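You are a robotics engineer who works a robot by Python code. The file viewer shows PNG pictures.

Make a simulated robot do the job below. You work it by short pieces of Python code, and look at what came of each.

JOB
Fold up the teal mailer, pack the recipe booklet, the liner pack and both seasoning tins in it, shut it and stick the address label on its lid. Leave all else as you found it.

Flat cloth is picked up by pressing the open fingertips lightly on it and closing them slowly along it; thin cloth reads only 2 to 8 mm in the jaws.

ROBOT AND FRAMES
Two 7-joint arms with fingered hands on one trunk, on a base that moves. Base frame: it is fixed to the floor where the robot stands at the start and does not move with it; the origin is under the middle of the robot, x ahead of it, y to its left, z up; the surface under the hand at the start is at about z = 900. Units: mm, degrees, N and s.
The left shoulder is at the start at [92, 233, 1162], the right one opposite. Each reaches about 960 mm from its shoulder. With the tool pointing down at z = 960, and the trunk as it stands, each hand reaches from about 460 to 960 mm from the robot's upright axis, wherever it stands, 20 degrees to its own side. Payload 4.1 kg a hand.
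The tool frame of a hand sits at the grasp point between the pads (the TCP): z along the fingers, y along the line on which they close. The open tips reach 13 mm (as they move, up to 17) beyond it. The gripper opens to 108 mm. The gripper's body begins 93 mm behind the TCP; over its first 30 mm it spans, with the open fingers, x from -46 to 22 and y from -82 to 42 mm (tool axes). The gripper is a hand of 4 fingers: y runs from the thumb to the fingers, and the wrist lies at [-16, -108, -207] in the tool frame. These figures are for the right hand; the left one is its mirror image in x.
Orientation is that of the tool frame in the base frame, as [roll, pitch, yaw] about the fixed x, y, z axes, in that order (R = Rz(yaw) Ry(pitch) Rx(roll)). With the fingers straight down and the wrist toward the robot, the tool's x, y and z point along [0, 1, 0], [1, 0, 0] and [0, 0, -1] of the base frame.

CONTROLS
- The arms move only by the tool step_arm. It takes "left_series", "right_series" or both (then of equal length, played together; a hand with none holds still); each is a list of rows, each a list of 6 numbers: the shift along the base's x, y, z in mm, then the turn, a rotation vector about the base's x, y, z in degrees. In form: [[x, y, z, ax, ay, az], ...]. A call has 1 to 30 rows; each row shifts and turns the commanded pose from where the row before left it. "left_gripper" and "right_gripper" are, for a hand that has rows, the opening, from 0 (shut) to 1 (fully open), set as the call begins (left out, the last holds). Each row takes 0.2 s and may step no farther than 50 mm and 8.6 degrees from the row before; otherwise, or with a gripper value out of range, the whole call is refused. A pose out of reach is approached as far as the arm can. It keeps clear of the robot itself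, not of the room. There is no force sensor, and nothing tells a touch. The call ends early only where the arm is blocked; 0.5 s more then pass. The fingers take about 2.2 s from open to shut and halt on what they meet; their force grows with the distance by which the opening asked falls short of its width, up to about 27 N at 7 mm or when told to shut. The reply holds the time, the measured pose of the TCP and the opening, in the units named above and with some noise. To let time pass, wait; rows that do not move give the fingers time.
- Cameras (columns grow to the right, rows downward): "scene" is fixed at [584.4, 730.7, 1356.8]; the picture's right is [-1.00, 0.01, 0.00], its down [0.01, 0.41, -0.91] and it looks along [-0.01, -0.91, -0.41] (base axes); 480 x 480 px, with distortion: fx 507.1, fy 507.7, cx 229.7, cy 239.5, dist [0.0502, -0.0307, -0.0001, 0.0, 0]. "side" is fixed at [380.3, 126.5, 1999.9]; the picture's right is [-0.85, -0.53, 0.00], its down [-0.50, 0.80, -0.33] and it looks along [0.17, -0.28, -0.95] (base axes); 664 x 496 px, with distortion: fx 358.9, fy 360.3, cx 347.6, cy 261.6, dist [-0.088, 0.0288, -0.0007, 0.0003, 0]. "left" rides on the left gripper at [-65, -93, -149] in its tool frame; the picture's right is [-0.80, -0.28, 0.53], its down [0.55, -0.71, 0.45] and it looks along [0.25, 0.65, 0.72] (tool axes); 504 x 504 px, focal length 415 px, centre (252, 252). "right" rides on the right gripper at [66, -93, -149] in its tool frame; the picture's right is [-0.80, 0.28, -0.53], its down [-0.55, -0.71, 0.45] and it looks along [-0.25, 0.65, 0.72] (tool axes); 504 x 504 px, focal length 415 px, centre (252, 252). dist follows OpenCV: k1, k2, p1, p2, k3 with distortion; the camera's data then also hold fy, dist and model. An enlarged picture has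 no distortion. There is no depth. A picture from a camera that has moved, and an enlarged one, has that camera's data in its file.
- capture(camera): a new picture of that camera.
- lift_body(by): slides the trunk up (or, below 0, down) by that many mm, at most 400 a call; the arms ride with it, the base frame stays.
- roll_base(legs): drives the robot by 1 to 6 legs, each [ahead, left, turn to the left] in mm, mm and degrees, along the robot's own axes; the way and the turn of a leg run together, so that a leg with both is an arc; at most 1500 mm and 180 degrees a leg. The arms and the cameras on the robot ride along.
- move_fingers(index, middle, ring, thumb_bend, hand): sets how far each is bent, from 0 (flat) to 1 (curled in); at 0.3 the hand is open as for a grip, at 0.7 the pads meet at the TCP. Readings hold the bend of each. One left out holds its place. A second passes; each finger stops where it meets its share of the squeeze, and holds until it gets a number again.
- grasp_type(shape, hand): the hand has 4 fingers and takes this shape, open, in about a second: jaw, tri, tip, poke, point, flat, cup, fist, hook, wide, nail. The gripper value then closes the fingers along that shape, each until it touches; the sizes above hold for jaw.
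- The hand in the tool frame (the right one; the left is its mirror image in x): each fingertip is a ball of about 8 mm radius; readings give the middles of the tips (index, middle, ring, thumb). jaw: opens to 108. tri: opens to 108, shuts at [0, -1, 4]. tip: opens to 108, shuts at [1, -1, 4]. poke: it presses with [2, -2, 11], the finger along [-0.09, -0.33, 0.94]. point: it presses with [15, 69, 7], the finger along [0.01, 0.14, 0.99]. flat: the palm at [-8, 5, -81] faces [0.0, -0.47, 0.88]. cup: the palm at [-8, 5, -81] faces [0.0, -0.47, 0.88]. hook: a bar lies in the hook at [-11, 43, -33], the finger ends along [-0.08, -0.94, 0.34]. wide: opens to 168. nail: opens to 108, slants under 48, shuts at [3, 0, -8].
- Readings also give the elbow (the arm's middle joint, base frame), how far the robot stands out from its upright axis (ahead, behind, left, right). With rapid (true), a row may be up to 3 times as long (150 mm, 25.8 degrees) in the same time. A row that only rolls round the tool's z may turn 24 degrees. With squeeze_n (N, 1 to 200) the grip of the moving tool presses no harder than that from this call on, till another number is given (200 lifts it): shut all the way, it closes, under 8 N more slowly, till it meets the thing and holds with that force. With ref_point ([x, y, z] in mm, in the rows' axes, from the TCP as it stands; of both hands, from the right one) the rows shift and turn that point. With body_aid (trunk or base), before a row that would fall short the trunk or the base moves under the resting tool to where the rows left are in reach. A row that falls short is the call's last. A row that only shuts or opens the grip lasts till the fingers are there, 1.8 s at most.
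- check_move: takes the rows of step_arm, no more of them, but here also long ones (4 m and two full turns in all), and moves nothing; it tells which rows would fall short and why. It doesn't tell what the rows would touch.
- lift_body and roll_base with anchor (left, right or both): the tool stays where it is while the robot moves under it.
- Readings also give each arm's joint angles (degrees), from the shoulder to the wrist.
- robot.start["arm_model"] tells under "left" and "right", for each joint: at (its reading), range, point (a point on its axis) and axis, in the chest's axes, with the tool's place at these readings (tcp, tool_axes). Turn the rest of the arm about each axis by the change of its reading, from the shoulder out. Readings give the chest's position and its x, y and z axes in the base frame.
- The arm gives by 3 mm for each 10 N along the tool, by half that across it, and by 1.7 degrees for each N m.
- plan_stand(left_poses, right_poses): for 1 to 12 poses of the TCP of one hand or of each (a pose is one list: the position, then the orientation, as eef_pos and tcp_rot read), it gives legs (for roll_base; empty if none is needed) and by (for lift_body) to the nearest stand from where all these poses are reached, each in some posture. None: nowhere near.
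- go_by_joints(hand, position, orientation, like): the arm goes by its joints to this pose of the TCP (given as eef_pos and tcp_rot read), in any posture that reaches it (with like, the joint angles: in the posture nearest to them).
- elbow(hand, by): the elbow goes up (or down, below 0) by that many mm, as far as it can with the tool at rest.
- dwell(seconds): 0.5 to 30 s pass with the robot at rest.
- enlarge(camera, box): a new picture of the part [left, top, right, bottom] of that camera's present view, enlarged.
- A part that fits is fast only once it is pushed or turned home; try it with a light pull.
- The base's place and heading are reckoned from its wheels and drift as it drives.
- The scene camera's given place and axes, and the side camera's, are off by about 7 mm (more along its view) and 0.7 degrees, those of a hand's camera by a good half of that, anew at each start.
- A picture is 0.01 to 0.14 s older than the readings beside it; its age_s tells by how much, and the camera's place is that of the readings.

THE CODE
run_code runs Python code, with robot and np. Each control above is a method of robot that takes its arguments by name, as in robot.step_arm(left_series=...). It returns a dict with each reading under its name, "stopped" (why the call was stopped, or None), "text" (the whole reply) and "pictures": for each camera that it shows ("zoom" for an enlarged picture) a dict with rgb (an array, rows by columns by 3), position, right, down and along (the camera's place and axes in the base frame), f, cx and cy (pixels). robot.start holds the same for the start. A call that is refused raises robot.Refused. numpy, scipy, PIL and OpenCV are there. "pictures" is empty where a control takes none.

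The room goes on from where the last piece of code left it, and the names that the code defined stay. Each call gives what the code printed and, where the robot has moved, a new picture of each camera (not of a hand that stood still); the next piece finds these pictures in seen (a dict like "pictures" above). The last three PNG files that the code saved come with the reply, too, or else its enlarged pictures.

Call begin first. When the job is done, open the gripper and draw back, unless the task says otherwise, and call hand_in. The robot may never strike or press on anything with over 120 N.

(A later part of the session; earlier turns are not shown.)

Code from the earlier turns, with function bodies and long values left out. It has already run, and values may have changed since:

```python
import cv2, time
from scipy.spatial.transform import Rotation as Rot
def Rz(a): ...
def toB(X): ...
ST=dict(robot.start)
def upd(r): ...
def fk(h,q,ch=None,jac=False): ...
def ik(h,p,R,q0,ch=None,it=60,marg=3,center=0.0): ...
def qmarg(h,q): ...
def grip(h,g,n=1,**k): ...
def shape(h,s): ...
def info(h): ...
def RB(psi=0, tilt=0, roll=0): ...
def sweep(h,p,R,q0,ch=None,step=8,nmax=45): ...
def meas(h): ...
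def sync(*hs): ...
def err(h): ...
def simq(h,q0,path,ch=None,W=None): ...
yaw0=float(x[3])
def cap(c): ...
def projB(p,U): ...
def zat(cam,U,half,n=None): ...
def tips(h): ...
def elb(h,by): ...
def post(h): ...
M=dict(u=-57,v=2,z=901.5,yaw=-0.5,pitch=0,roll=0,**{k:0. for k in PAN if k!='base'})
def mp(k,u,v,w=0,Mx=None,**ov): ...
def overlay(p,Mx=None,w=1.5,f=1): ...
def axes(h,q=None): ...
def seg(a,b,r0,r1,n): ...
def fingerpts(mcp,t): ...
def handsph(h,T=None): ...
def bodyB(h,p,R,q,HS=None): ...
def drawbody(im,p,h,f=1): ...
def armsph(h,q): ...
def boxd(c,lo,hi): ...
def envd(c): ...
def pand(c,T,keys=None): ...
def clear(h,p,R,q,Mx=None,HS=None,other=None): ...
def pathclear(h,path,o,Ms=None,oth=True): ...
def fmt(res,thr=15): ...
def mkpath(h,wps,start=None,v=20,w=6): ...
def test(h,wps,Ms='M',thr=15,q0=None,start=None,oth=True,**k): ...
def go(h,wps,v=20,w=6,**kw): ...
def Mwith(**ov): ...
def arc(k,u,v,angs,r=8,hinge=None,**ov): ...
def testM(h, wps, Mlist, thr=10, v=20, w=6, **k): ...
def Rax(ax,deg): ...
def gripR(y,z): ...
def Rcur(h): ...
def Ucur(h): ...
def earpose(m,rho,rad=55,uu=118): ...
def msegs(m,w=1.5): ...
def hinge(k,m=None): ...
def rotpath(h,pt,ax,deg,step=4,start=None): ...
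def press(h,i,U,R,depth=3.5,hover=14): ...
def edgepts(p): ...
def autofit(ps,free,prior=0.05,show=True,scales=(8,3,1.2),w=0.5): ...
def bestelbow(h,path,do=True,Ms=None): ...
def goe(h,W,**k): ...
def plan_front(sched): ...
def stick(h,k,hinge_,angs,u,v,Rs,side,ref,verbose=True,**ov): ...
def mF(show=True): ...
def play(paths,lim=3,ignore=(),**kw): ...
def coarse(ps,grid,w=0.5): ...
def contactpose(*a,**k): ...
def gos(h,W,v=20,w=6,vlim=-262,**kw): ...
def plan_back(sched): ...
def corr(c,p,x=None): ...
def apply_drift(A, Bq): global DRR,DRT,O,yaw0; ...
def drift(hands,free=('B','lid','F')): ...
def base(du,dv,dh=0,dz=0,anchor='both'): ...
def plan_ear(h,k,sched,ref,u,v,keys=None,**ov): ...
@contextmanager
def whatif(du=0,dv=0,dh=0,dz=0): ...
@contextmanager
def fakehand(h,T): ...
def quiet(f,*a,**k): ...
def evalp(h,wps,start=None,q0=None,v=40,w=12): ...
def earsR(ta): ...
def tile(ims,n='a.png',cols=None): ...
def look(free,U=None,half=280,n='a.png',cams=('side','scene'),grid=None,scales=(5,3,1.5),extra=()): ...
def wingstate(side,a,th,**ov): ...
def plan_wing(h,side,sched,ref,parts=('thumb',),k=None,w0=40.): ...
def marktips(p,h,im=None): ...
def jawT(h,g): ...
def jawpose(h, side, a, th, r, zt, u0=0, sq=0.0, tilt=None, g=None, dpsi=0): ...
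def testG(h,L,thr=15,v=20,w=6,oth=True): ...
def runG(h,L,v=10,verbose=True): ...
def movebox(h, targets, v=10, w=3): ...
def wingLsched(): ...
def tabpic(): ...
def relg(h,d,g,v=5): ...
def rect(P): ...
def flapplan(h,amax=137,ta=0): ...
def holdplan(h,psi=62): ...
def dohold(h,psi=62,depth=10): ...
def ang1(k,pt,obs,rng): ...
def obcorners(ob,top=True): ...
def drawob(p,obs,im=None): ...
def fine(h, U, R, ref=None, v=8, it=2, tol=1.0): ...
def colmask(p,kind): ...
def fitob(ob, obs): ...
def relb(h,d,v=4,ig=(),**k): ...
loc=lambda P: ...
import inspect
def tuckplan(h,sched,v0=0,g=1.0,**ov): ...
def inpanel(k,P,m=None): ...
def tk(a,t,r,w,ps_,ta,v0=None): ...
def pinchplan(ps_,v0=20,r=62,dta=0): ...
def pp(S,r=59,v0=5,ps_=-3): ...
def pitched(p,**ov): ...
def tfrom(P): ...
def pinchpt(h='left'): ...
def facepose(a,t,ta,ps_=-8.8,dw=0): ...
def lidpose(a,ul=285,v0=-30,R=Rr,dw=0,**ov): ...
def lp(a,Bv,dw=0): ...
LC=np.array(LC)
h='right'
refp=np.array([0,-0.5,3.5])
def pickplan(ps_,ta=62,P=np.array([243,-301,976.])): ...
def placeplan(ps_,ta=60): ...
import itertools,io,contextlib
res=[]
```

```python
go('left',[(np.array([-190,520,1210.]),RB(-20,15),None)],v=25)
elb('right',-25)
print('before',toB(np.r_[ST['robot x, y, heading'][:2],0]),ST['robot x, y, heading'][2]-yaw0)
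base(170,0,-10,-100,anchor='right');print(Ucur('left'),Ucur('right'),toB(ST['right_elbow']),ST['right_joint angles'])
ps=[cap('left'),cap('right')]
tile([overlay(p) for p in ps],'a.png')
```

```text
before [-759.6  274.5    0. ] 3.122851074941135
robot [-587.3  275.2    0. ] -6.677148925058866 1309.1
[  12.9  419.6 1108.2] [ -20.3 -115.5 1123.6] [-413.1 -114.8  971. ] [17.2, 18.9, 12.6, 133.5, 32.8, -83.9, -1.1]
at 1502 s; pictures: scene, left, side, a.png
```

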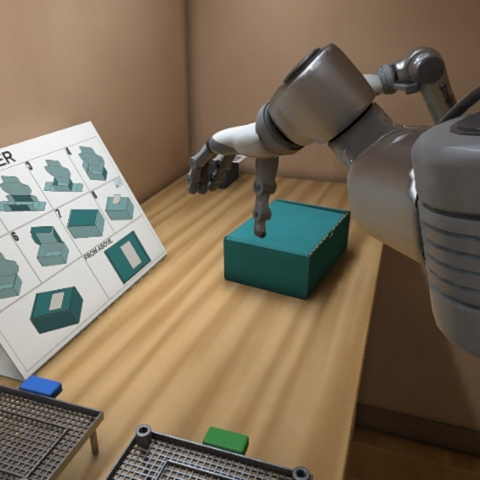

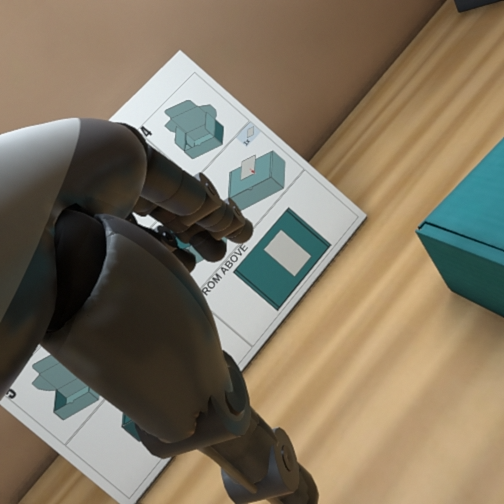

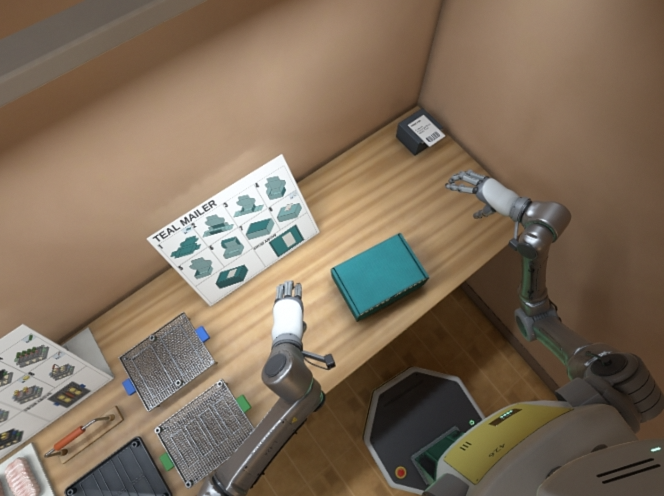

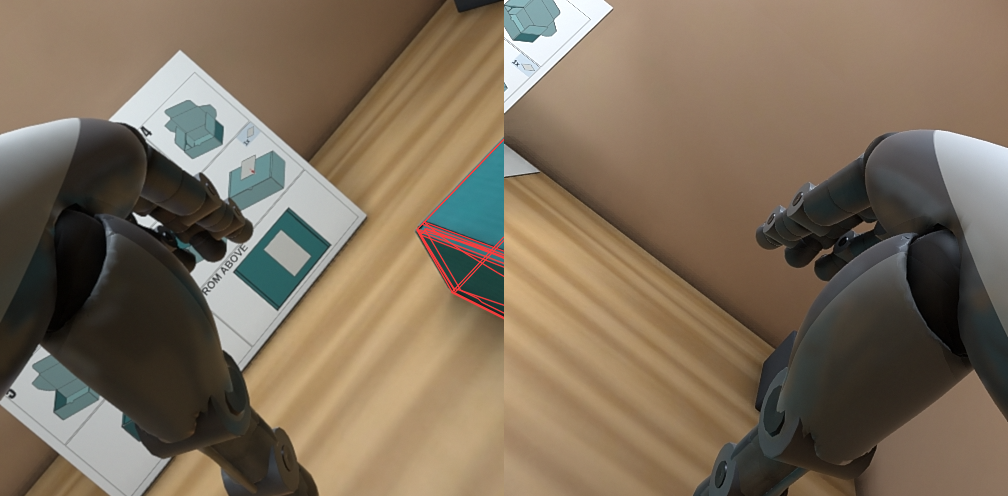

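```python
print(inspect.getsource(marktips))
go('left',[(np.array([0,440,1320.]),RB(-20,40),None)],v=25)
h='right';grip(h,0.3,n=2,squeeze_n=200);sync(h)
PP=pickplan(0,58);bestelbow(h,mkpath(h,PP));test(h,PP,thr=25)
gos(h,PP[:1],v=20,vlim=-300);gos(h,[(PP[1][0]+[-15,0,0],PP[1][1],refp)],v=12,vlim=-300);print(err(h),ST['right_joint angles'],toB(ST['right_elbow']))
ps=[zat('side',(230,-296,970),120),zat('scene',(230,-296,970),120),cap('right')]
def markP(im,p,P,c=(255,0,0)):
    im=np.ascontiguousarray(im.copy())
    for q in projB(p,P): cv2.drawMarker(im,(int(round(q[0])),int(round(q[1]))),c,0,9,1)
    return im
LC=np.array([[344.5,-262.9,975.7],[344.5,-339.3,975.7],[229.5,-339.,975.7],[229.5,-262.6,975.7]])
tile([markP(markP(p['rgb'],p,LC),p,tips(h),(0,255,0)) for p in ps],'a.png')
```

```text
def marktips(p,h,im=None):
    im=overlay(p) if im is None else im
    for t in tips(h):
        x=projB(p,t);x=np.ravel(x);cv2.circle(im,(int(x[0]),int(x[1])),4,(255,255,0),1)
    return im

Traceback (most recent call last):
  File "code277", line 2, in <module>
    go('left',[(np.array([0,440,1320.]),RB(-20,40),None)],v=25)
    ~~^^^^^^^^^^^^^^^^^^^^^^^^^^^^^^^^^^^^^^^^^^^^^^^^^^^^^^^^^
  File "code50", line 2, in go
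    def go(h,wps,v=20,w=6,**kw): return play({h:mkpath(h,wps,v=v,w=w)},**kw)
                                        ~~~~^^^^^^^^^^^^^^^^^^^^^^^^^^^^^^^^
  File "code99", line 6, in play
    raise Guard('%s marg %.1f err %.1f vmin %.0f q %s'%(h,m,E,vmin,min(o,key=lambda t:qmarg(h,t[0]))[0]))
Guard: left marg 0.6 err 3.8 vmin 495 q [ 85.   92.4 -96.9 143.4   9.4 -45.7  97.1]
at 1502 s; pictures: none, as the robot has not moved
```

```python
Wl=[(np.array([70,470,1020.]),RB(-12,50),None)]
bestelbow('left',mkpath('left',Wl));test('left',Wl,thr=40);go('left',Wl,v=20)
h='right';grip(h,0.3,n=2,squeeze_n=200);sync(h)
PP=pickplan(0,58);bestelbow(h,mkpath(h,PP));test(h,PP,thr=25)
gos(h,PP[:1],v=20,vlim=-300);gos(h,[(PP[1][0]+[-15,0,0],PP[1][1],refp)],v=12,vlim=-300);print(err(h),ST['right_joint angles'],toB(ST['right_elbow']))
ps=[zat('side',(230,-296,970),120),zat('scene',(230,-296,970),120),cap('right')]
def markP(im,p,P,c=(255,0,0)):
    im=np.ascontiguousarray(im.copy())
    for q in projB(p,P): cv2.drawMarker(im,(int(round(q[0])),int(round(q[1]))),c,0,9,1)
    return im
LC=np.array([[344.5,-262.9,975.7],[344.5,-339.3,975.7],[229.5,-339.,975.7],[229.5,-262.6,975.7]])
tile([markP(markP(p['rgb'],p,LC),p,tips(h),(0,255,0)) for p in ps],'a.png')
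```

```text
left elbow by 182 marg 12 env 40
left marg 13 err 0.0 vmin 498 elbclr 282 q [  63.1   69.9 -113.   113.3  -47.5  -71.3  139.5] elb [-214.3  782.8 1281.8]
   n 7 
right elbow by 0 marg 11 env 40
right marg 14 err 0.1 vmin -317 elbclr 56 q [ 20.9  25.6  19.8  92.5  58.8 -31.  -33.7] elb [-396.  -153.9 1002.5]
   n 31 mid-disp:11@19 idx-disp:13@19 ring-disp:14@19 thumb-disp:17@19
(array([ 1.8,  2.1, -0.9]), array([0.2, 0. , 0.1])) [25.4, 23.6, 21.3, 71.5, 87.5, -27.2, -70.2] [-365.7 -144.9 1013.2]
at 1513 s; pictures: scene, right, left, side, a.png
```

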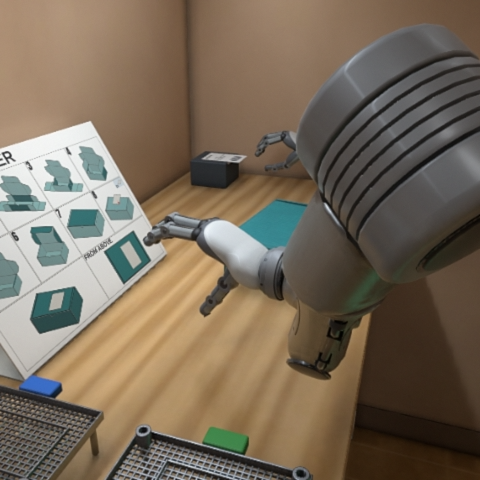

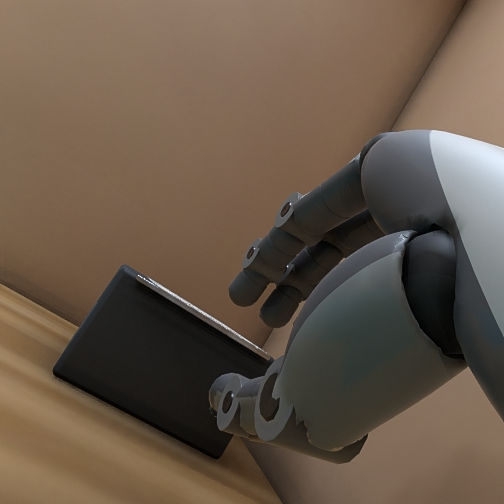

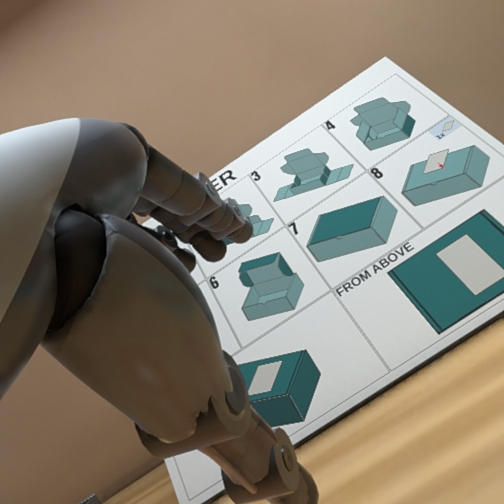

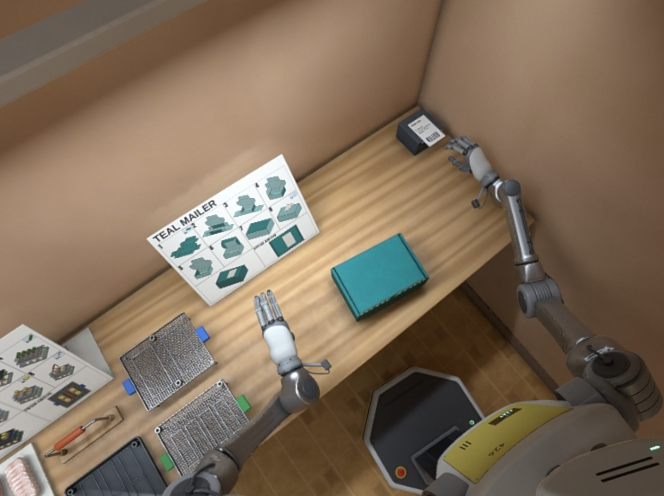

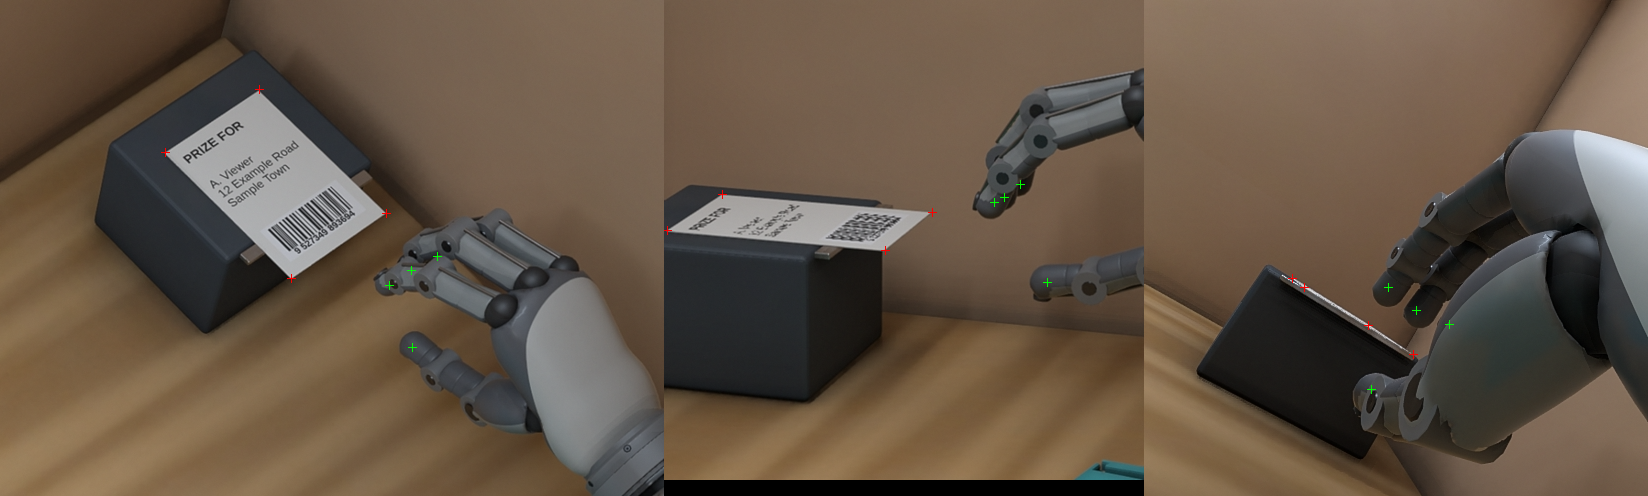

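```python
h='right';shape(h,'tri');grip(h,0.27,n=1);upd(robot.dwell(seconds=1));sync(h);info(h)
Pk=np.array([242.5,-301,976.]);Rk=RB(0,61)
test(h,[(Pk,Rk,refp)],thr=25)
go(h,[(Pk+[-30,0,0],Rk,refp)],v=8);print(fine(h,Pk,Rk,refp,v=5));print(tips(h))
ps=[zat('side',(250,-296,970),100),zat('scene',(250,-296,970),100),cap('right')]
tile([markP(markP(p['rgb'],p,LC),p,tips(h),(0,255,0)) for p in ps],'a.png')
```

```text
right [475.6, -685.3, 977.8] [122.0, -0.1, 70.2] w 28.5 tri [0.59, 0.59, 0.95, 0.6] [[9.3, 22.2, 3.6], [-8.8, 22.1, 4.2], [-27.1, -6.8, -60.0], [-0.6, -22.8, 2.4]]
right marg 37 err 0.1 vmin -317 elbclr 56 q [  43.    24.5   34.1   39.1  103.3  -36.8 -104.1] elb [-271.1 -143.1 1088.8]
   n 4 mid-disp:11@3 idx-disp:11@3 thumb-disp:16@3
[ 0.3 -1.3  0.7]
[[ 253.3 -290.4  995.1]
 [ 253.7 -308.5  994.7]
 [ 183.5 -326.7 1000.5]
 [ 230.4 -300.2  956.3]]
at 1523 s; pictures: scene, right, side, a.png
```

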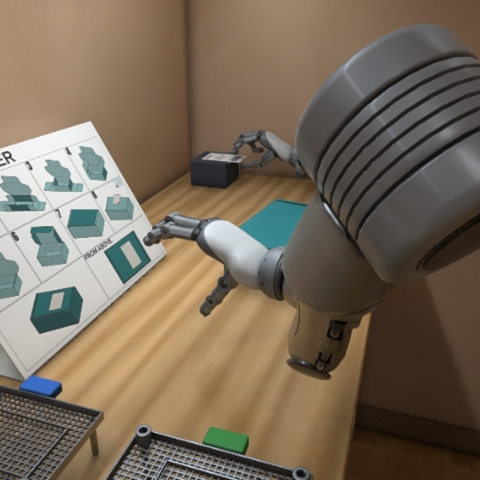

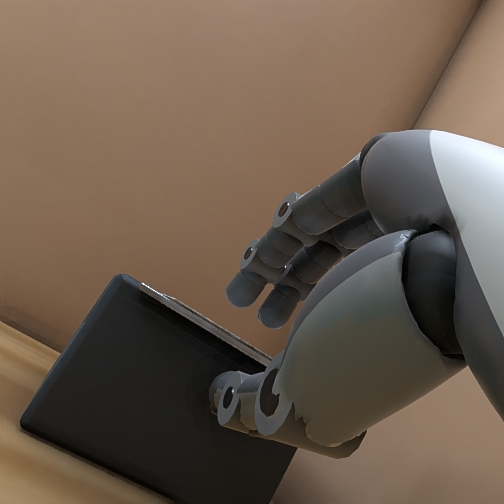

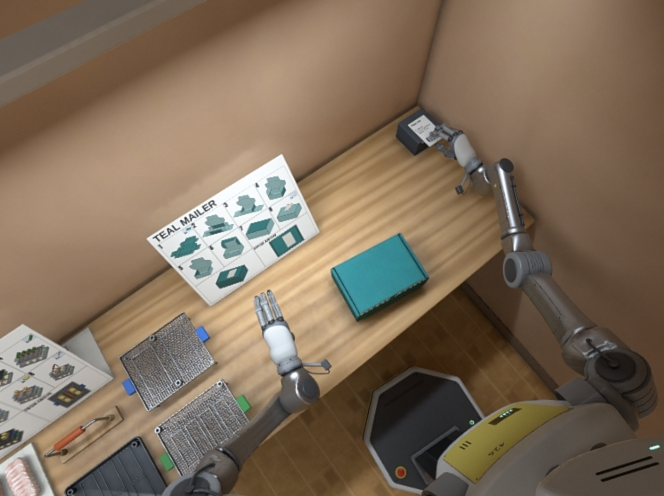

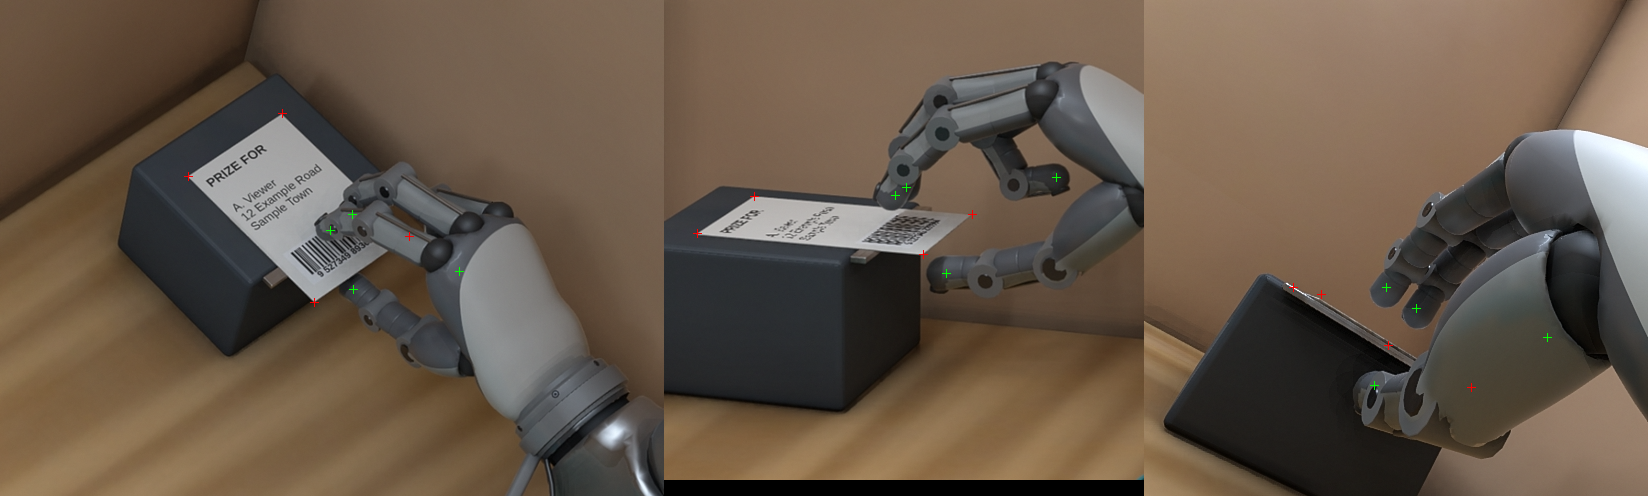

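```python
relb(h,[1,0,0.5],v=2)
grip(h,0.0,n=1,squeeze_n=12);upd(robot.dwell(seconds=1));info(h);print(err(h),tips(h))
ps=[zat('side',(270,-296,970),90),zat('scene',(270,-296,970),90),cap('right')]
tile([markP(p['rgb'],p,LC) for p in ps],'a.png')
```

```text
right [544.0, -712.4, 978.4] [118.9, 0.0, 70.1] w 2.1 tri [0.71, 0.7, 1.0, 0.69] [[7.9, 4.1, 4.0], [-9.5, 7.3, 2.9], [-26.5, -3.4, -71.6], [0.8, -7.3, 2.2]]
(array([-0.2, -1.6,  0.1]), array([-0. , -0.1, -0.1])) [[ 246.2 -293.1  980.1]
 [ 246.7 -310.5  983.4]
 [ 176.3 -327.4 1010. ]
 [ 239.1 -300.2  970.9]]
at 1527 s; pictures: scene, right, side, a.png
```

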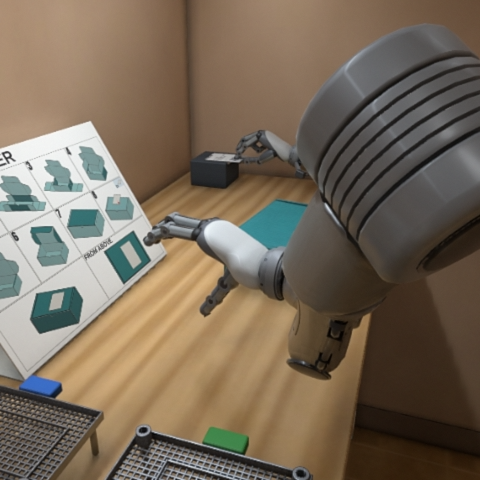

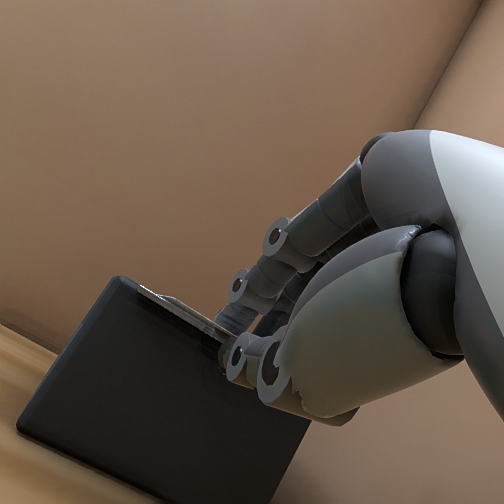

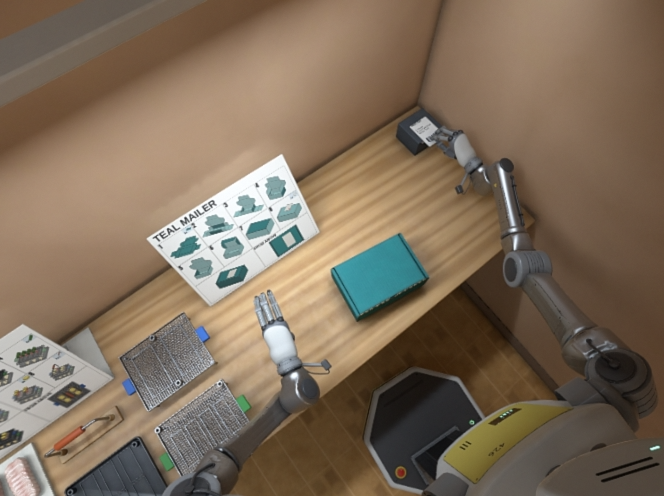

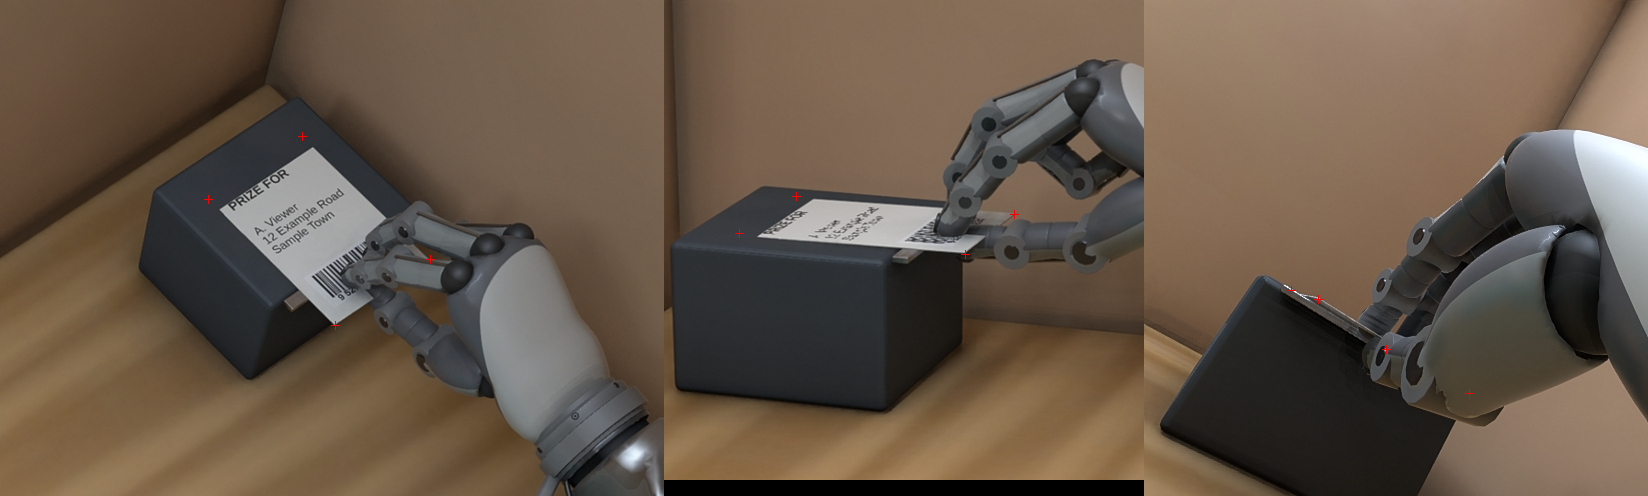

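```python
relb(h,[0,0,10],v=2);print(err(h));info(h)
p1=zat('scene',(270,-296,985),90)
relb(h,[0,0,15],v=3);print(err(h));info(h)
ps=[zat('side',(270,-296,985),90),zat('scene',(270,-296,985),90)]
tile([markP(p['rgb'],p,LC) for p in [p1]+ps],'a.png')
```

```text
(array([-0.8, -0.7,  0.5]), array([-0.1, -0.1, -0.3]))
right [543.7, -711.4, 988.8] [118.9, 0.1, 69.9] w 2.7 tri [0.71, 0.71, 1.0, 0.69] [[8.8, 5.2, 3.0], [-8.3, 6.3, 3.0], [-26.5, -3.4, -71.6], [1.2, -6.6, 2.0]]
(array([-1.4, -1.8,  0.9]), array([ 0. ,  0.1, -0.1]))
right [542.8, -712.2, 1004.2] [119.1, 0.0, 70.1] w 0.1 tri [0.71, 0.71, 1.0, 0.71] [[8.6, 4.4, 4.1], [-10.5, 4.7, 3.1], [-26.5, -3.4, -71.6], [2.2, -7.1, 2.4]]
at 1530 s; pictures: scene, right, side, a.png
```

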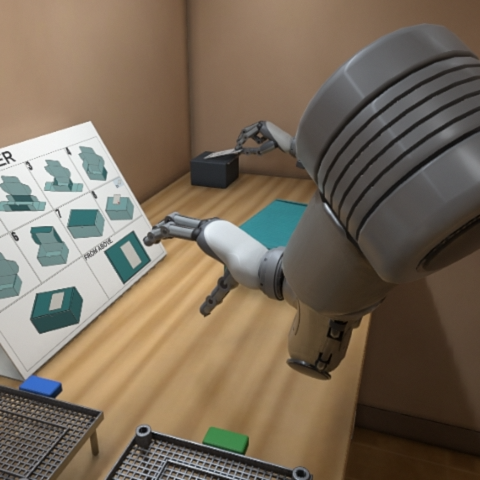

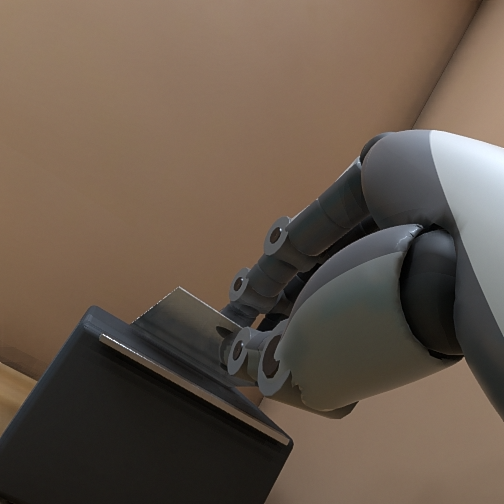

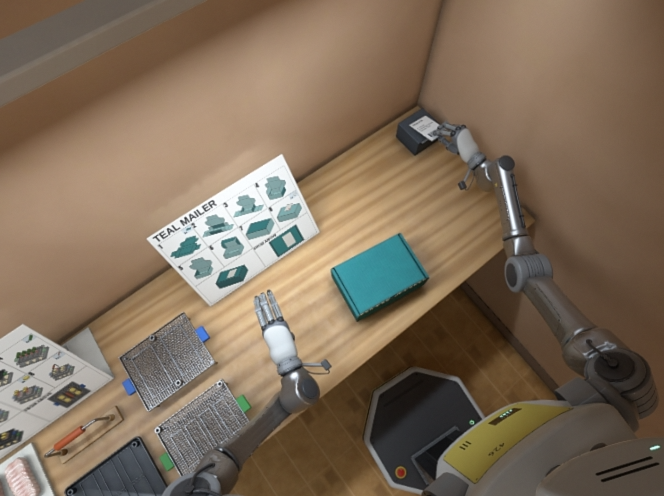

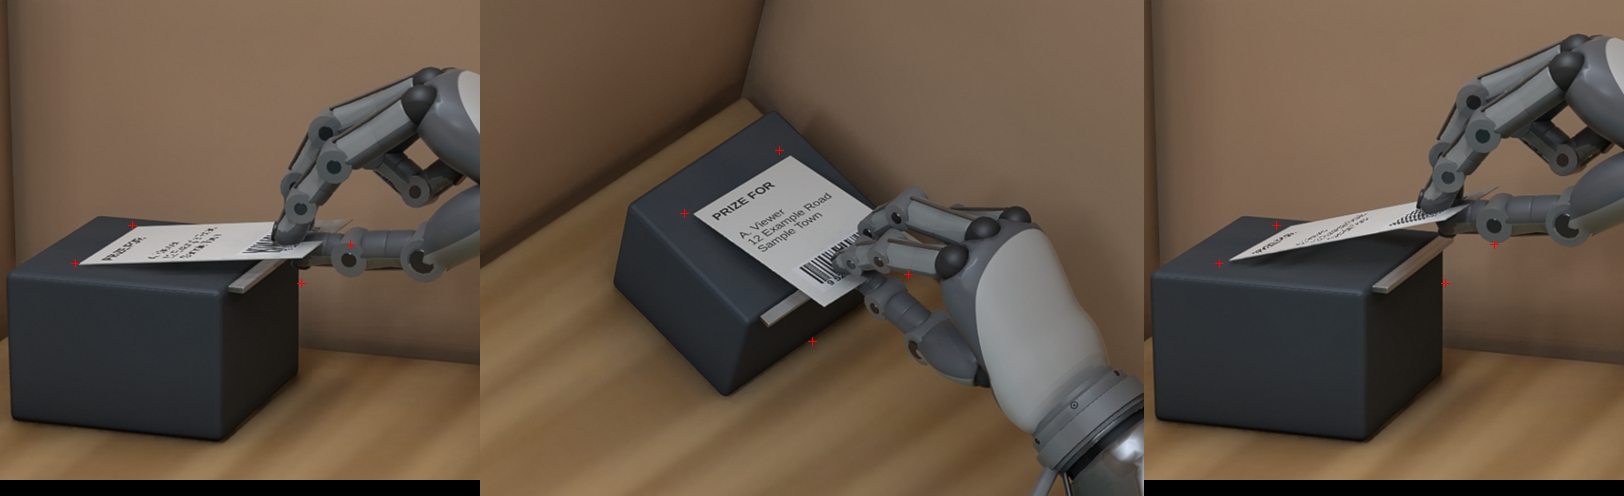

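```python
relb(h,[0,0,30],v=4);relb(h,[-5,0,40],v=8);print(err(h));info(h)
ps=[zat('side',(270,-296,1040),100),zat('scene',(270,-296,1040),100),cap('right')]
tile([p['rgb'] for p in ps],'a.png')
```

```text
(array([-0.4, -1.6,  1.6]), array([-0. ,  0.1,  0. ]))
right [539.1, -710.7, 1074.9] [119.1, 0.0, 70.2] w 0.1 tri [0.7, 0.71, 1.0, 0.71] [[9.7, 5.4, 4.5], [-9.7, 4.2, 3.1], [-26.5, -3.4, -71.6], [2.2, -7.1, 2.4]]
at 1534 s; pictures: scene, right, side, a.png
```

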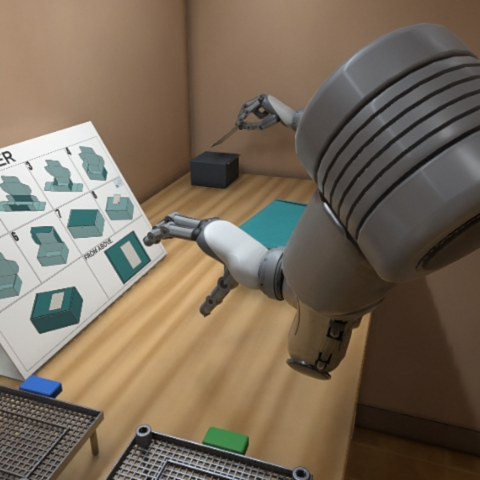

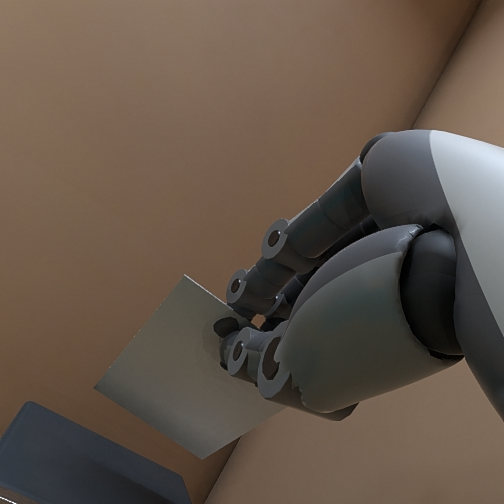

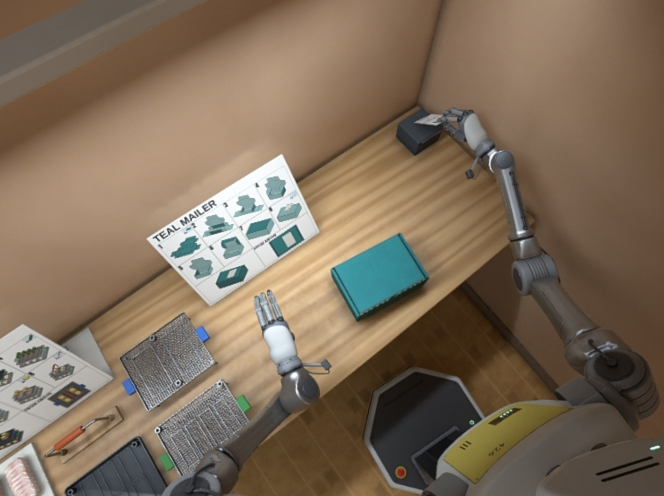

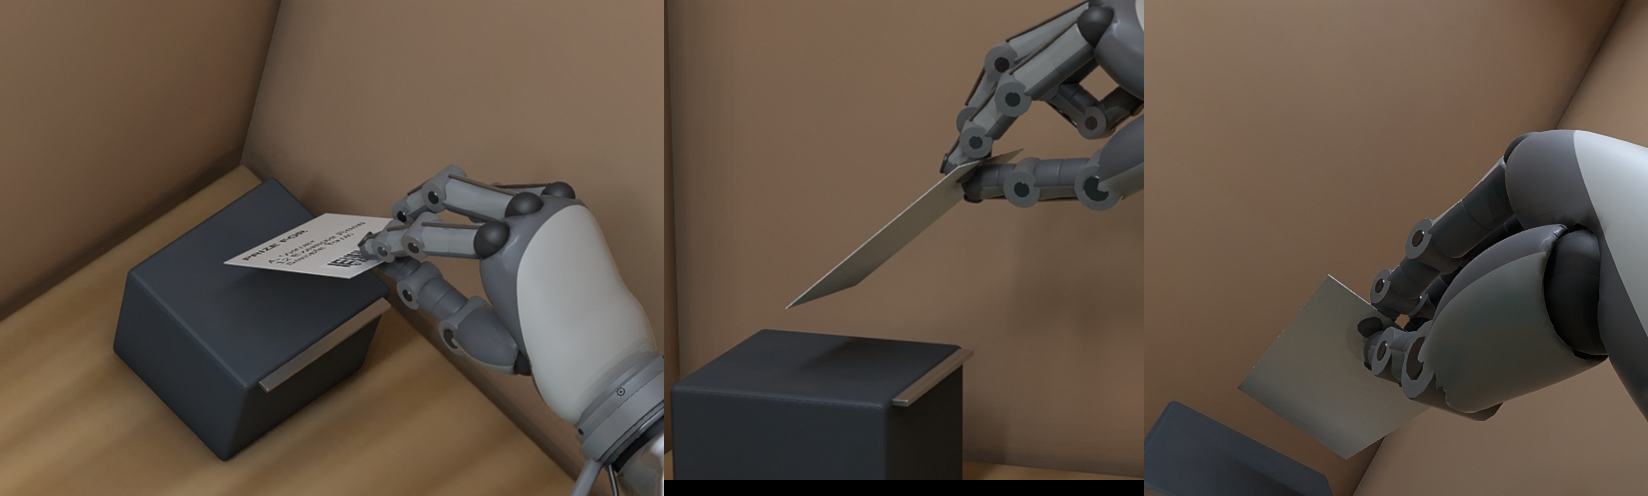

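```python
from scipy.optimize import least_squares
LQ=np.array([[57,38,0],[57,-38,0],[-57,-38,0],[-57,38,0.]])   # far-left, far-right, near-right, near-left
def toolB(h):
    p,R=meas(h);return toB(p),Rz(-yaw0)@R
def fitlabel(obs,x0=None):
    P,R=toolB('right')
    if x0 is None:
        Rl=R.T@Rot.from_euler('y',40,degrees=True).as_matrix();x0=np.r_[Rot.from_matrix(Rl).as_rotvec(),refp+Rl@[42,0,0]]
    def res(x):
        C=(LQ@Rot.from_rotvec(x[:3]).as_matrix().T+x[3:6])@R.T+P;r=[]
        for p,fixed,pts in obs:
            uv=projB(p,C+(x[6:9] if fixed else 0))
            for i,q in pts.items(): r+=list(uv[i]-q)
        n=Rot.from_rotvec(x[:3]).as_matrix()[:,2];T=np.array(ST['right_fingertips']);mid=(T[3]+(T[0]+T[1])/2)/2
        return np.r_[r,x[6:9]/3,(mid-x[3:6])@n]
    s=least_squares(res,np.r_[x0[:6],0,0,0]);print('rms',np.sqrt(np.mean(s.fun**2)),'off',s.x[6:]);return s.x
XL=fitlabel([(ps[0],1,{0:(222,263),1:(325,213),3:(349,278)}),(ps[1],1,{0:(122,309),1:(193,284),3:(301,163),2:(360,148)}),(ps[2],0,{3:(184,274),0:(94,387),1:(203,459)})])
RL=Rot.from_rotvec(XL[:3]).as_matrix();tL=XL[3:6];P,R=toolB(h)
print(Rot.from_matrix(R@RL).as_euler('xyz',degrees=True),tL,'pinch in label',(refp-tL)@RL);print((LQ@RL.T+tL))
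```

```text
rms 1.4246837265530927 off [0.4 0.6 2. ]
[ 5.  39.7 -2.3] [ -1.2 -10.6  47.5] pinch in label [-45.1  -0.    1.8]
[[ 34.8 -17.1 105.4]
 [-40.7 -25.1 101.5]
 [-37.1  -4.1 -10.5]
 [ 38.3   3.9  -6.6]]
at 1534 s; pictures: none, as the robot has not moved
```

```python
h='right'
Wc=[(np.array([120,-250,1110.]),RB(0,61),refp),(np.array([20,-120,1120.]),RB(0,58),refp)]
test(h,Wc,thr=30);gos(h,Wc,v=12,vlim=-300);print(ST['right_joint angles']);info(h)
def placeW():
    R=RB(M['yaw']+2,58);return [(mp('base',-30,-20,84+110),R,refp),(mp('base',-25,-20,84+68),R,refp),(mp('base',-44,-20,84+20),RB(M['yaw']+2,52),refp),(mp('base',-110,-20,84+25),RB(M['yaw']+2,52),refp)]
TL=jawT('left',1.0)
def pinW(ps_,ta=-5):
    R=RB(M['yaw']+ps_,ta);return [(mp('base',60,90,84+110),R,TL[0]),(mp('base',50,-20,84+60),R,TL[0]),(mp('base',50,-20,84+10),R,TL[0])]
for du,dv,dh,dz in[(-170,-215,0,90),(-170,-215,-10,90),(-170,-150,0,90),(-130,-215,0,90),(-200,-180,0,40)]:
  with whatif(du,dv,dh,dz):
    print((du,dv,dh,dz));test('right',placeW(),thr=20,oth=False)
    for ps_ in(-45,-60): test('left',pinW(ps_),thr=8,oth=False)
```

```text
right marg 15 err 0.0 vmin -309 elbclr 53 q [ 10.9  -1.2  16.1 128.7  26.7 -47.6 -20.9] elb [-442.2   18.2  937.9]
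   n 16 
[6.2, 10.8, 6.2, 127.4, 17.7, -38.4, -2.7]
right [392.9, -467.7, 1123.4] [121.9, 0.1, 70.0] w 0.1 tri [0.71, 0.71, 1.0, 0.71] [[9.8, 4.3, 4.9], [-10.8, 4.0, 4.1], [-26.5, -3.4, -71.6], [2.2, -7.1, 2.4]]
  whatif left err 138 [ 24.  67. -44.  57. -99. -25. 171.] elb [-482.  606. 1259.]
  whatif right err 0 [ 24. -20.   5.  88.  -6. -14. -14.] elb [-539.  -64. 1076.]
(-170, -215, 0, 90)
right marg 1 err 0.2 vmin -117 elbclr 273 q [   9.9  -21.7  -35.8   63.  -106.4  -44.3   98.1] elb [-619.1  -33.  1057.9]
   n 25 thumb-F:4@20 thumb-tuck:6@20 thumb-lid:6@20 idx-lid:17@20 mid-lid:17@20 idx-F:17@22 mid-F:18@22
left marg 1 err 148.7 vmin 253 elbclr 243 q [ 62.9  47.3 -76.3  56.4 -72.7  42.7 142.1] elb [-306.7  450.4 1313.2]
   n 22 mid-lid:1@21 idx-lid:2@21 ring-lid:5@21 ring-B:8@21
left marg 1 err 232.6 vmin 262 elbclr 220 q [ 61.3  41.1 -67.9  42.9 -67.8  55.  116.4] elb [-299.9  418.2 1290.1]
   n 23 mid-lid:1@22 idx-lid:2@22 ring-lid:5@22 ring-B:6@22
  whatif left err 127 [ 11.  80. -50.  65. -82. -38. 171.] elb [-454.  607. 1312.]
  whatif right err 0 [ 28. -22.  -3.  74. -20.  -8.   3.] elb [-544.  -83. 1094.]
(-170, -215, -10, 90)
right marg 1 err 4.2 vmin -128 elbclr 253 q [ 21.8 -20.1 -56.7  53.9 -87.8 -54.5 100.7] elb [-585.4  -67.5 1075.1]
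   n 25 thumb-F:4@20 thumb-tuck:6@20 thumb-lid:6@20 idx-lid:17@20 mid-lid:17@20 idx-F:17@22 mid-F:18@22
left marg 1 err 104.3 vmin 253 elbclr 195 q [ 39.7  53.3 -36.7  66.3 -98.6  56.9 148. ] elb [-315.6  458.9 1244.3]
   n 22 mid-lid:1@21 idx-lid:2@21 ring-lid:5@21 ring-B:8@21
left marg 1 err 150.9 vmin 262 elbclr 275 q [ 49.3  55.4 -56.1  55.7 -74.   54.5 122.5] elb [-288.4  444.4 1283.8]
   n 23 mid-lid:1@22 idx-lid:2@22 ring-lid:5@22 ring-B:6@22
  whatif left err 4 [ 37.  59. -63.  61. -90. -29. 171.] elb [-420.  622. 1244.]
  whatif right err 0 [ 23. -11.   4.  90.   2. -17. -12.] elb [-535.  -57. 1062.]
(-170, -150, 0, 90)
right marg 1 err 0.2 vmin -117 elbclr 275 q [   2.7  -20.3  -27.6   73.3 -111.7  -32.3   96.7] elb [-655.5   22.1 1046. ]
   n 25 thumb-F:4@20 thumb-tuck:6@20 thumb-lid:6@20 idx-lid:17@20 mid-lid:17@20 idx-F:17@22 mid-F:18@22
left marg 1 err 12.9 vmin 253 elbclr 264 q [ 69.3  41.9 -86.4  55.2 -69.   38.  147.7] elb [-284.4  472.2 1330. ]
   n 22 mid-lid:1@21 idx-lid:2@21 ring-lid:5@21 ring-B:8@21
left marg 1 err 105.8 vmin 262 elbclr 243 q [ 69.3  37.5 -87.3  43.3 -52.8  46.7 118.6] elb [-279.3  445.5 1317.8]
   n 23 mid-lid:1@22 idx-lid:2@22 ring-lid:5@22 ring-B:6@22
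  whatif left err 82 [  18.   66.  -39.   65. -101.  -24.  171.] elb [-467.  610. 1241.]
  whatif right err 0 [ 17. -20.   1.  96.  -6. -17. -14.] elb [-535.  -60. 1062.]
(-130, -215, 0, 90)
right marg 1 err 0.2 vmin -117 elbclr 273 q [   3.   -20.7  -39.9   69.3 -107.3  -44.8   95.9] elb [-617.3  -35.2 1048.8]
   n 25 thumb-F:4@20 thumb-tuck:6@20 thumb-lid:6@20 idx-lid:17@20 mid-lid:17@20 idx-F:17@22 mid-F:18@22
left marg 1 err 66.5 vmin 253 elbclr 246 q [ 59.4  51.6 -72.1  67.6 -82.2  42.5 151.5] elb [-284.6  481.2 1310.3]
   n 22 mid-lid:1@21 idx-lid:2@21 ring-lid:5@21 ring-B:8@21
left marg 1 err 201.1 vmin 262 elbclr 223 q [ 58.4  47.2 -67.7  57.  -72.3  51.6 124.8] elb [-277.8  459.1 1292.6]
   n 23 mid-lid:1@22 idx-lid:2@22 ring-lid:5@22 ring-B:6@22
  whatif left err 59 [ 44.  67. -75.  59. -78. -29. 171.] elb [-444.  613. 1252.]
  whatif right err 0 [ 31. -15.   7.  87.  -5. -20.  -9.] elb [-529.  -61. 1039.]
(-200, -180, 0, 40)
right marg 1 err 0.1 vmin -117 elbclr 269 q [ 11.2 -22.2 -30.9  71.  -98.7 -38.6  85.9] elb [-640.6    2.6 1010.5]
   n 25 thumb-F:4@20 thumb-tuck:6@20 thumb-lid:6@20 idx-lid:17@20 mid-lid:17@20 idx-F:17@22 mid-F:18@22
left marg 1 err 76.1 vmin 253 elbclr 190 q [ 65.5  41.8 -66.3  49.8 -80.5  51.7 144.2] elb [-319.6  448.  1267.3]
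   n 22 mid-lid:1@21 idx-lid:2@21 ring-lid:5@21 ring-B:8@21
left marg 1 err 160.2 vmin 262 elbclr 171 q [ 62.2  31.5 -40.1  33.5 -93.8  68.3 118. ] elb [-315.3  396.9 1233.7]
   n 23 mid-lid:1@22 idx-lid:2@22 ring-lid:5@22 ring-B:6@22
at 1541 s; pictures: scene, right, side
```

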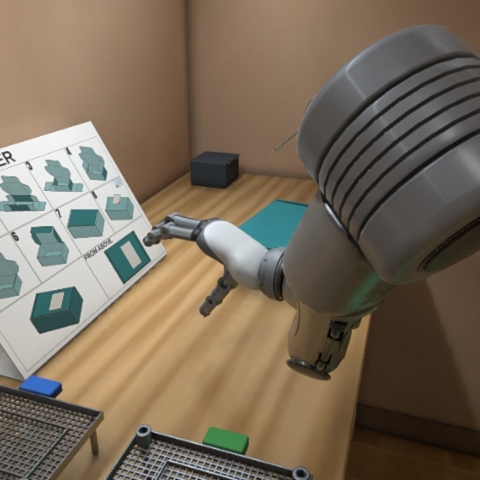

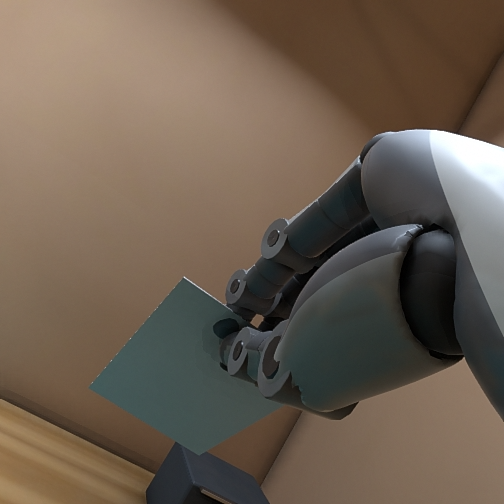

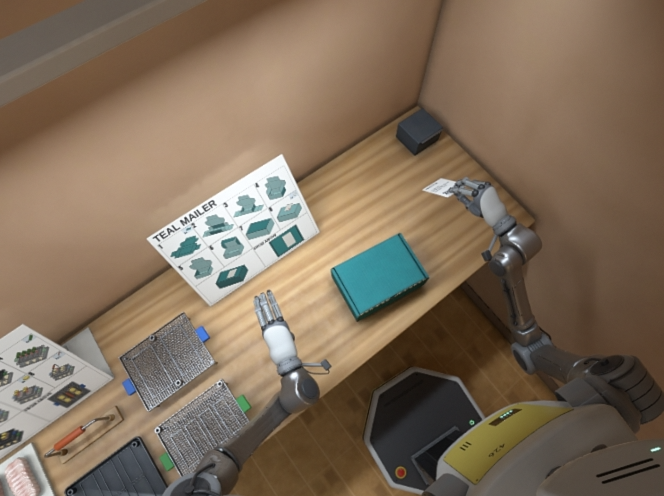

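```python
Wl=[(np.array([30,440,1110.]),RB(-25,10),None)]
test('left',Wl,thr=40);go('left',Wl,v=20);elb('left',-200);print(ST['left_joint angles'],toB(ST['left_elbow']))
for du,dv,dh,dz in[(-170,-215,0,90),(-170,-150,0,90),(-130,-215,0,90),(-130,-150,0,90),(-170,-215,10,90)]:
  with whatif(du,dv,dh,dz):
    print((du,dv,dh,dz));bestelbow('right',mkpath('right',placeW()),do=False)
    for ps_ in(-45,-60): bestelbow('left',mkpath('left',pinW(ps_)),do=False)
```

```text
left marg 13 err 0.0 vmin 498 elbclr 308 q [ 104.5   79.5 -128.5  131.    17.   -34.9  100.3] elb [-236.7  774.9 1459.5]
   n 7 
[43.2, 73.1, -48.3, 135.1, 40.0, -62.7, 59.4] [-260.6  811.5 1253.4]
  whatif left err 0 [ 46.  73. -55.  88.  76. -33.   9.] elb [-423.  596. 1352.]
  whatif right err 0 [ 24. -20.   5.  88.  -6. -14. -14.] elb [-539.  -64. 1078.]
(-170, -215, 0, 90)
right elbow by 0 marg 0 env 40
left elbow by 0 marg 56 env 40
left elbow by 0 marg 49 env 40
  whatif left err 0 [ 47.  69. -55.  93.  63. -36.  23.] elb [-409.  646. 1334.]
  whatif right err 0 [ 23. -11.   4.  90.   2. -17. -12.] elb [-535.  -58. 1063.]
(-170, -150, 0, 90)
right elbow by 0 marg 0 env 40
left elbow by 0 marg 51 env 40
left elbow by 0 marg 51 env 40
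  whatif left err 0 [ 42.  78. -54.  97.  70. -30.  17.] elb [-415.  618. 1363.]
  whatif right err 0 [ 17. -21.   1.  96.  -6. -17. -14.] elb [-535.  -60. 1063.]
(-130, -215, 0, 90)
right elbow by 0 marg 0 env 40
left elbow by 0 marg 47 env 40
left elbow by 0 marg 47 env 40
  whatif left err 0 [ 42.  74. -53. 102.  57. -35.  30.] elb [-398.  668. 1339.]
  whatif right err 0 [ 17. -11.   1.  98.   2. -19. -12.] elb [-531.  -55. 1048.]
(-130, -150, 0, 90)
right elbow by 0 marg 0 env 40
left elbow by 0 marg 42 env 40
left elbow by 0 marg 42 env 40
  whatif left err 0 [ 57.  58. -58.  79.  76. -38.   3.] elb [-430.  580. 1327.]
  whatif right err 0 [ 20. -15.  11.  96.  -6. -17. -11.] elb [-534.  -62. 1058.]
(-170, -215, 10, 90)
right elbow by 0 marg 0 env 40
left elbow by 0 marg 55 env 40
left elbow by 0 marg 38 env 40
at 1545 s; pictures: scene, left, side
```

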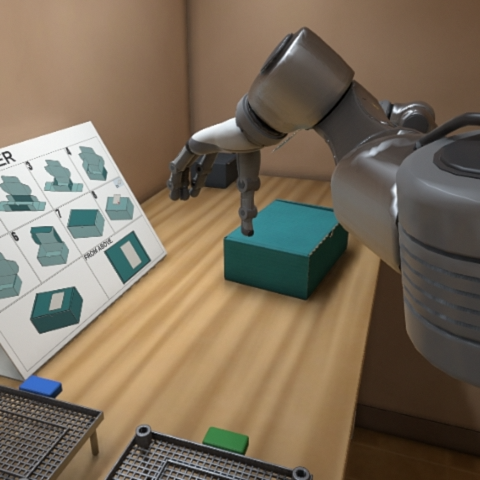

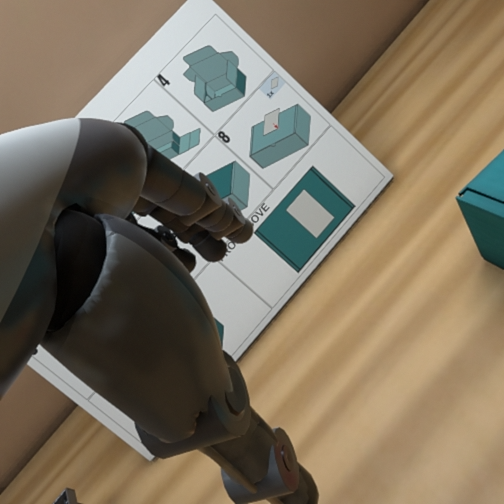

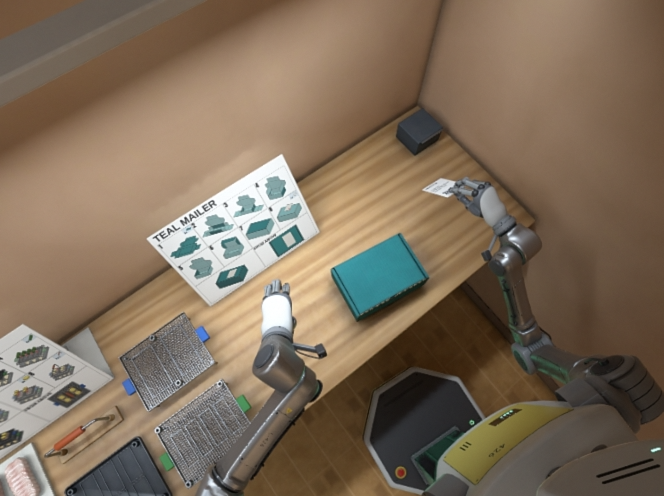

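```python
seed=[35.8,8,-87.5,60.1,-86.3,-82.9,131.4]
for du,dv,dh,dz in[(-170,-215,0,90),(-170,-150,0,90),(-130,-215,0,90),(-130,-150,0,90),(-170,-215,10,90),(-170,-215,0,0),(-170,-150,10,0)]:
  with contextlib.redirect_stdout(io.StringIO()) as f_:
   with whatif(du,dv,dh,dz):
    W=placeW();st0=mkpath('right',W[:1])[-1];q,e,_=ik('right',*st0,seed);out=[]
    for q_,pt_ in sweep('right',*st0,q,step=12,nmax=5):
        path=mkpath('right',W[1:],st0);o=simq('right',q_,path)
        env=min([d for (k,e),(d,_) in pathclear('right',path,o,M,False).items() if k in('wrist','fore','elbow','upper','cam','palm')]+[40])
        out.append((round(min(qmarg('right',x[0]) for x in o)),round(max(x[1] for x in o)),round(env),np.round(q_).tolist(),np.round(toB(pt_[3])).tolist()))
  print((du,dv,dh,dz),max(out))
```

```text
(-170, -215, 0, 90) (21, 0, 40, [62.0, 2.0, -95.0, 67.0, -31.0, -88.0, 115.0], [-372.0, -146.0, 1208.0])
(-170, -150, 0, 90) (29, 0, 40, [52.0, 10.0, -82.0, 75.0, -45.0, -81.0, 107.0], [-403.0, -144.0, 1163.0])
(-130, -215, 0, 90) (21, 0, 40, [55.0, 2.0, -89.0, 73.0, -40.0, -89.0, 108.0], [-358.0, -157.0, 1170.0])
(-130, -150, 0, 90) (30, 0, 40, [43.0, 9.0, -76.0, 81.0, -53.0, -81.0, 100.0], [-399.0, -149.0, 1125.0])
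(-170, -215, 10, 90) (28, 0, 40, [45.0, 9.0, -72.0, 74.0, -51.0, -83.0, 101.0], [-387.0, -152.0, 1134.0])
(-170, -215, 0, 0) (23, 0, 40, [57.0, 2.0, -76.0, 76.0, -41.0, -84.0, 96.0], [-383.0, -155.0, 1100.0])
(-170, -150, 10, 0) (34, 0, 40, [38.0, 13.0, -55.0, 92.0, -54.0, -76.0, 82.0], [-411.0, -130.0, 1022.0])
at 1545 s; pictures: none, as the robot has not moved
```

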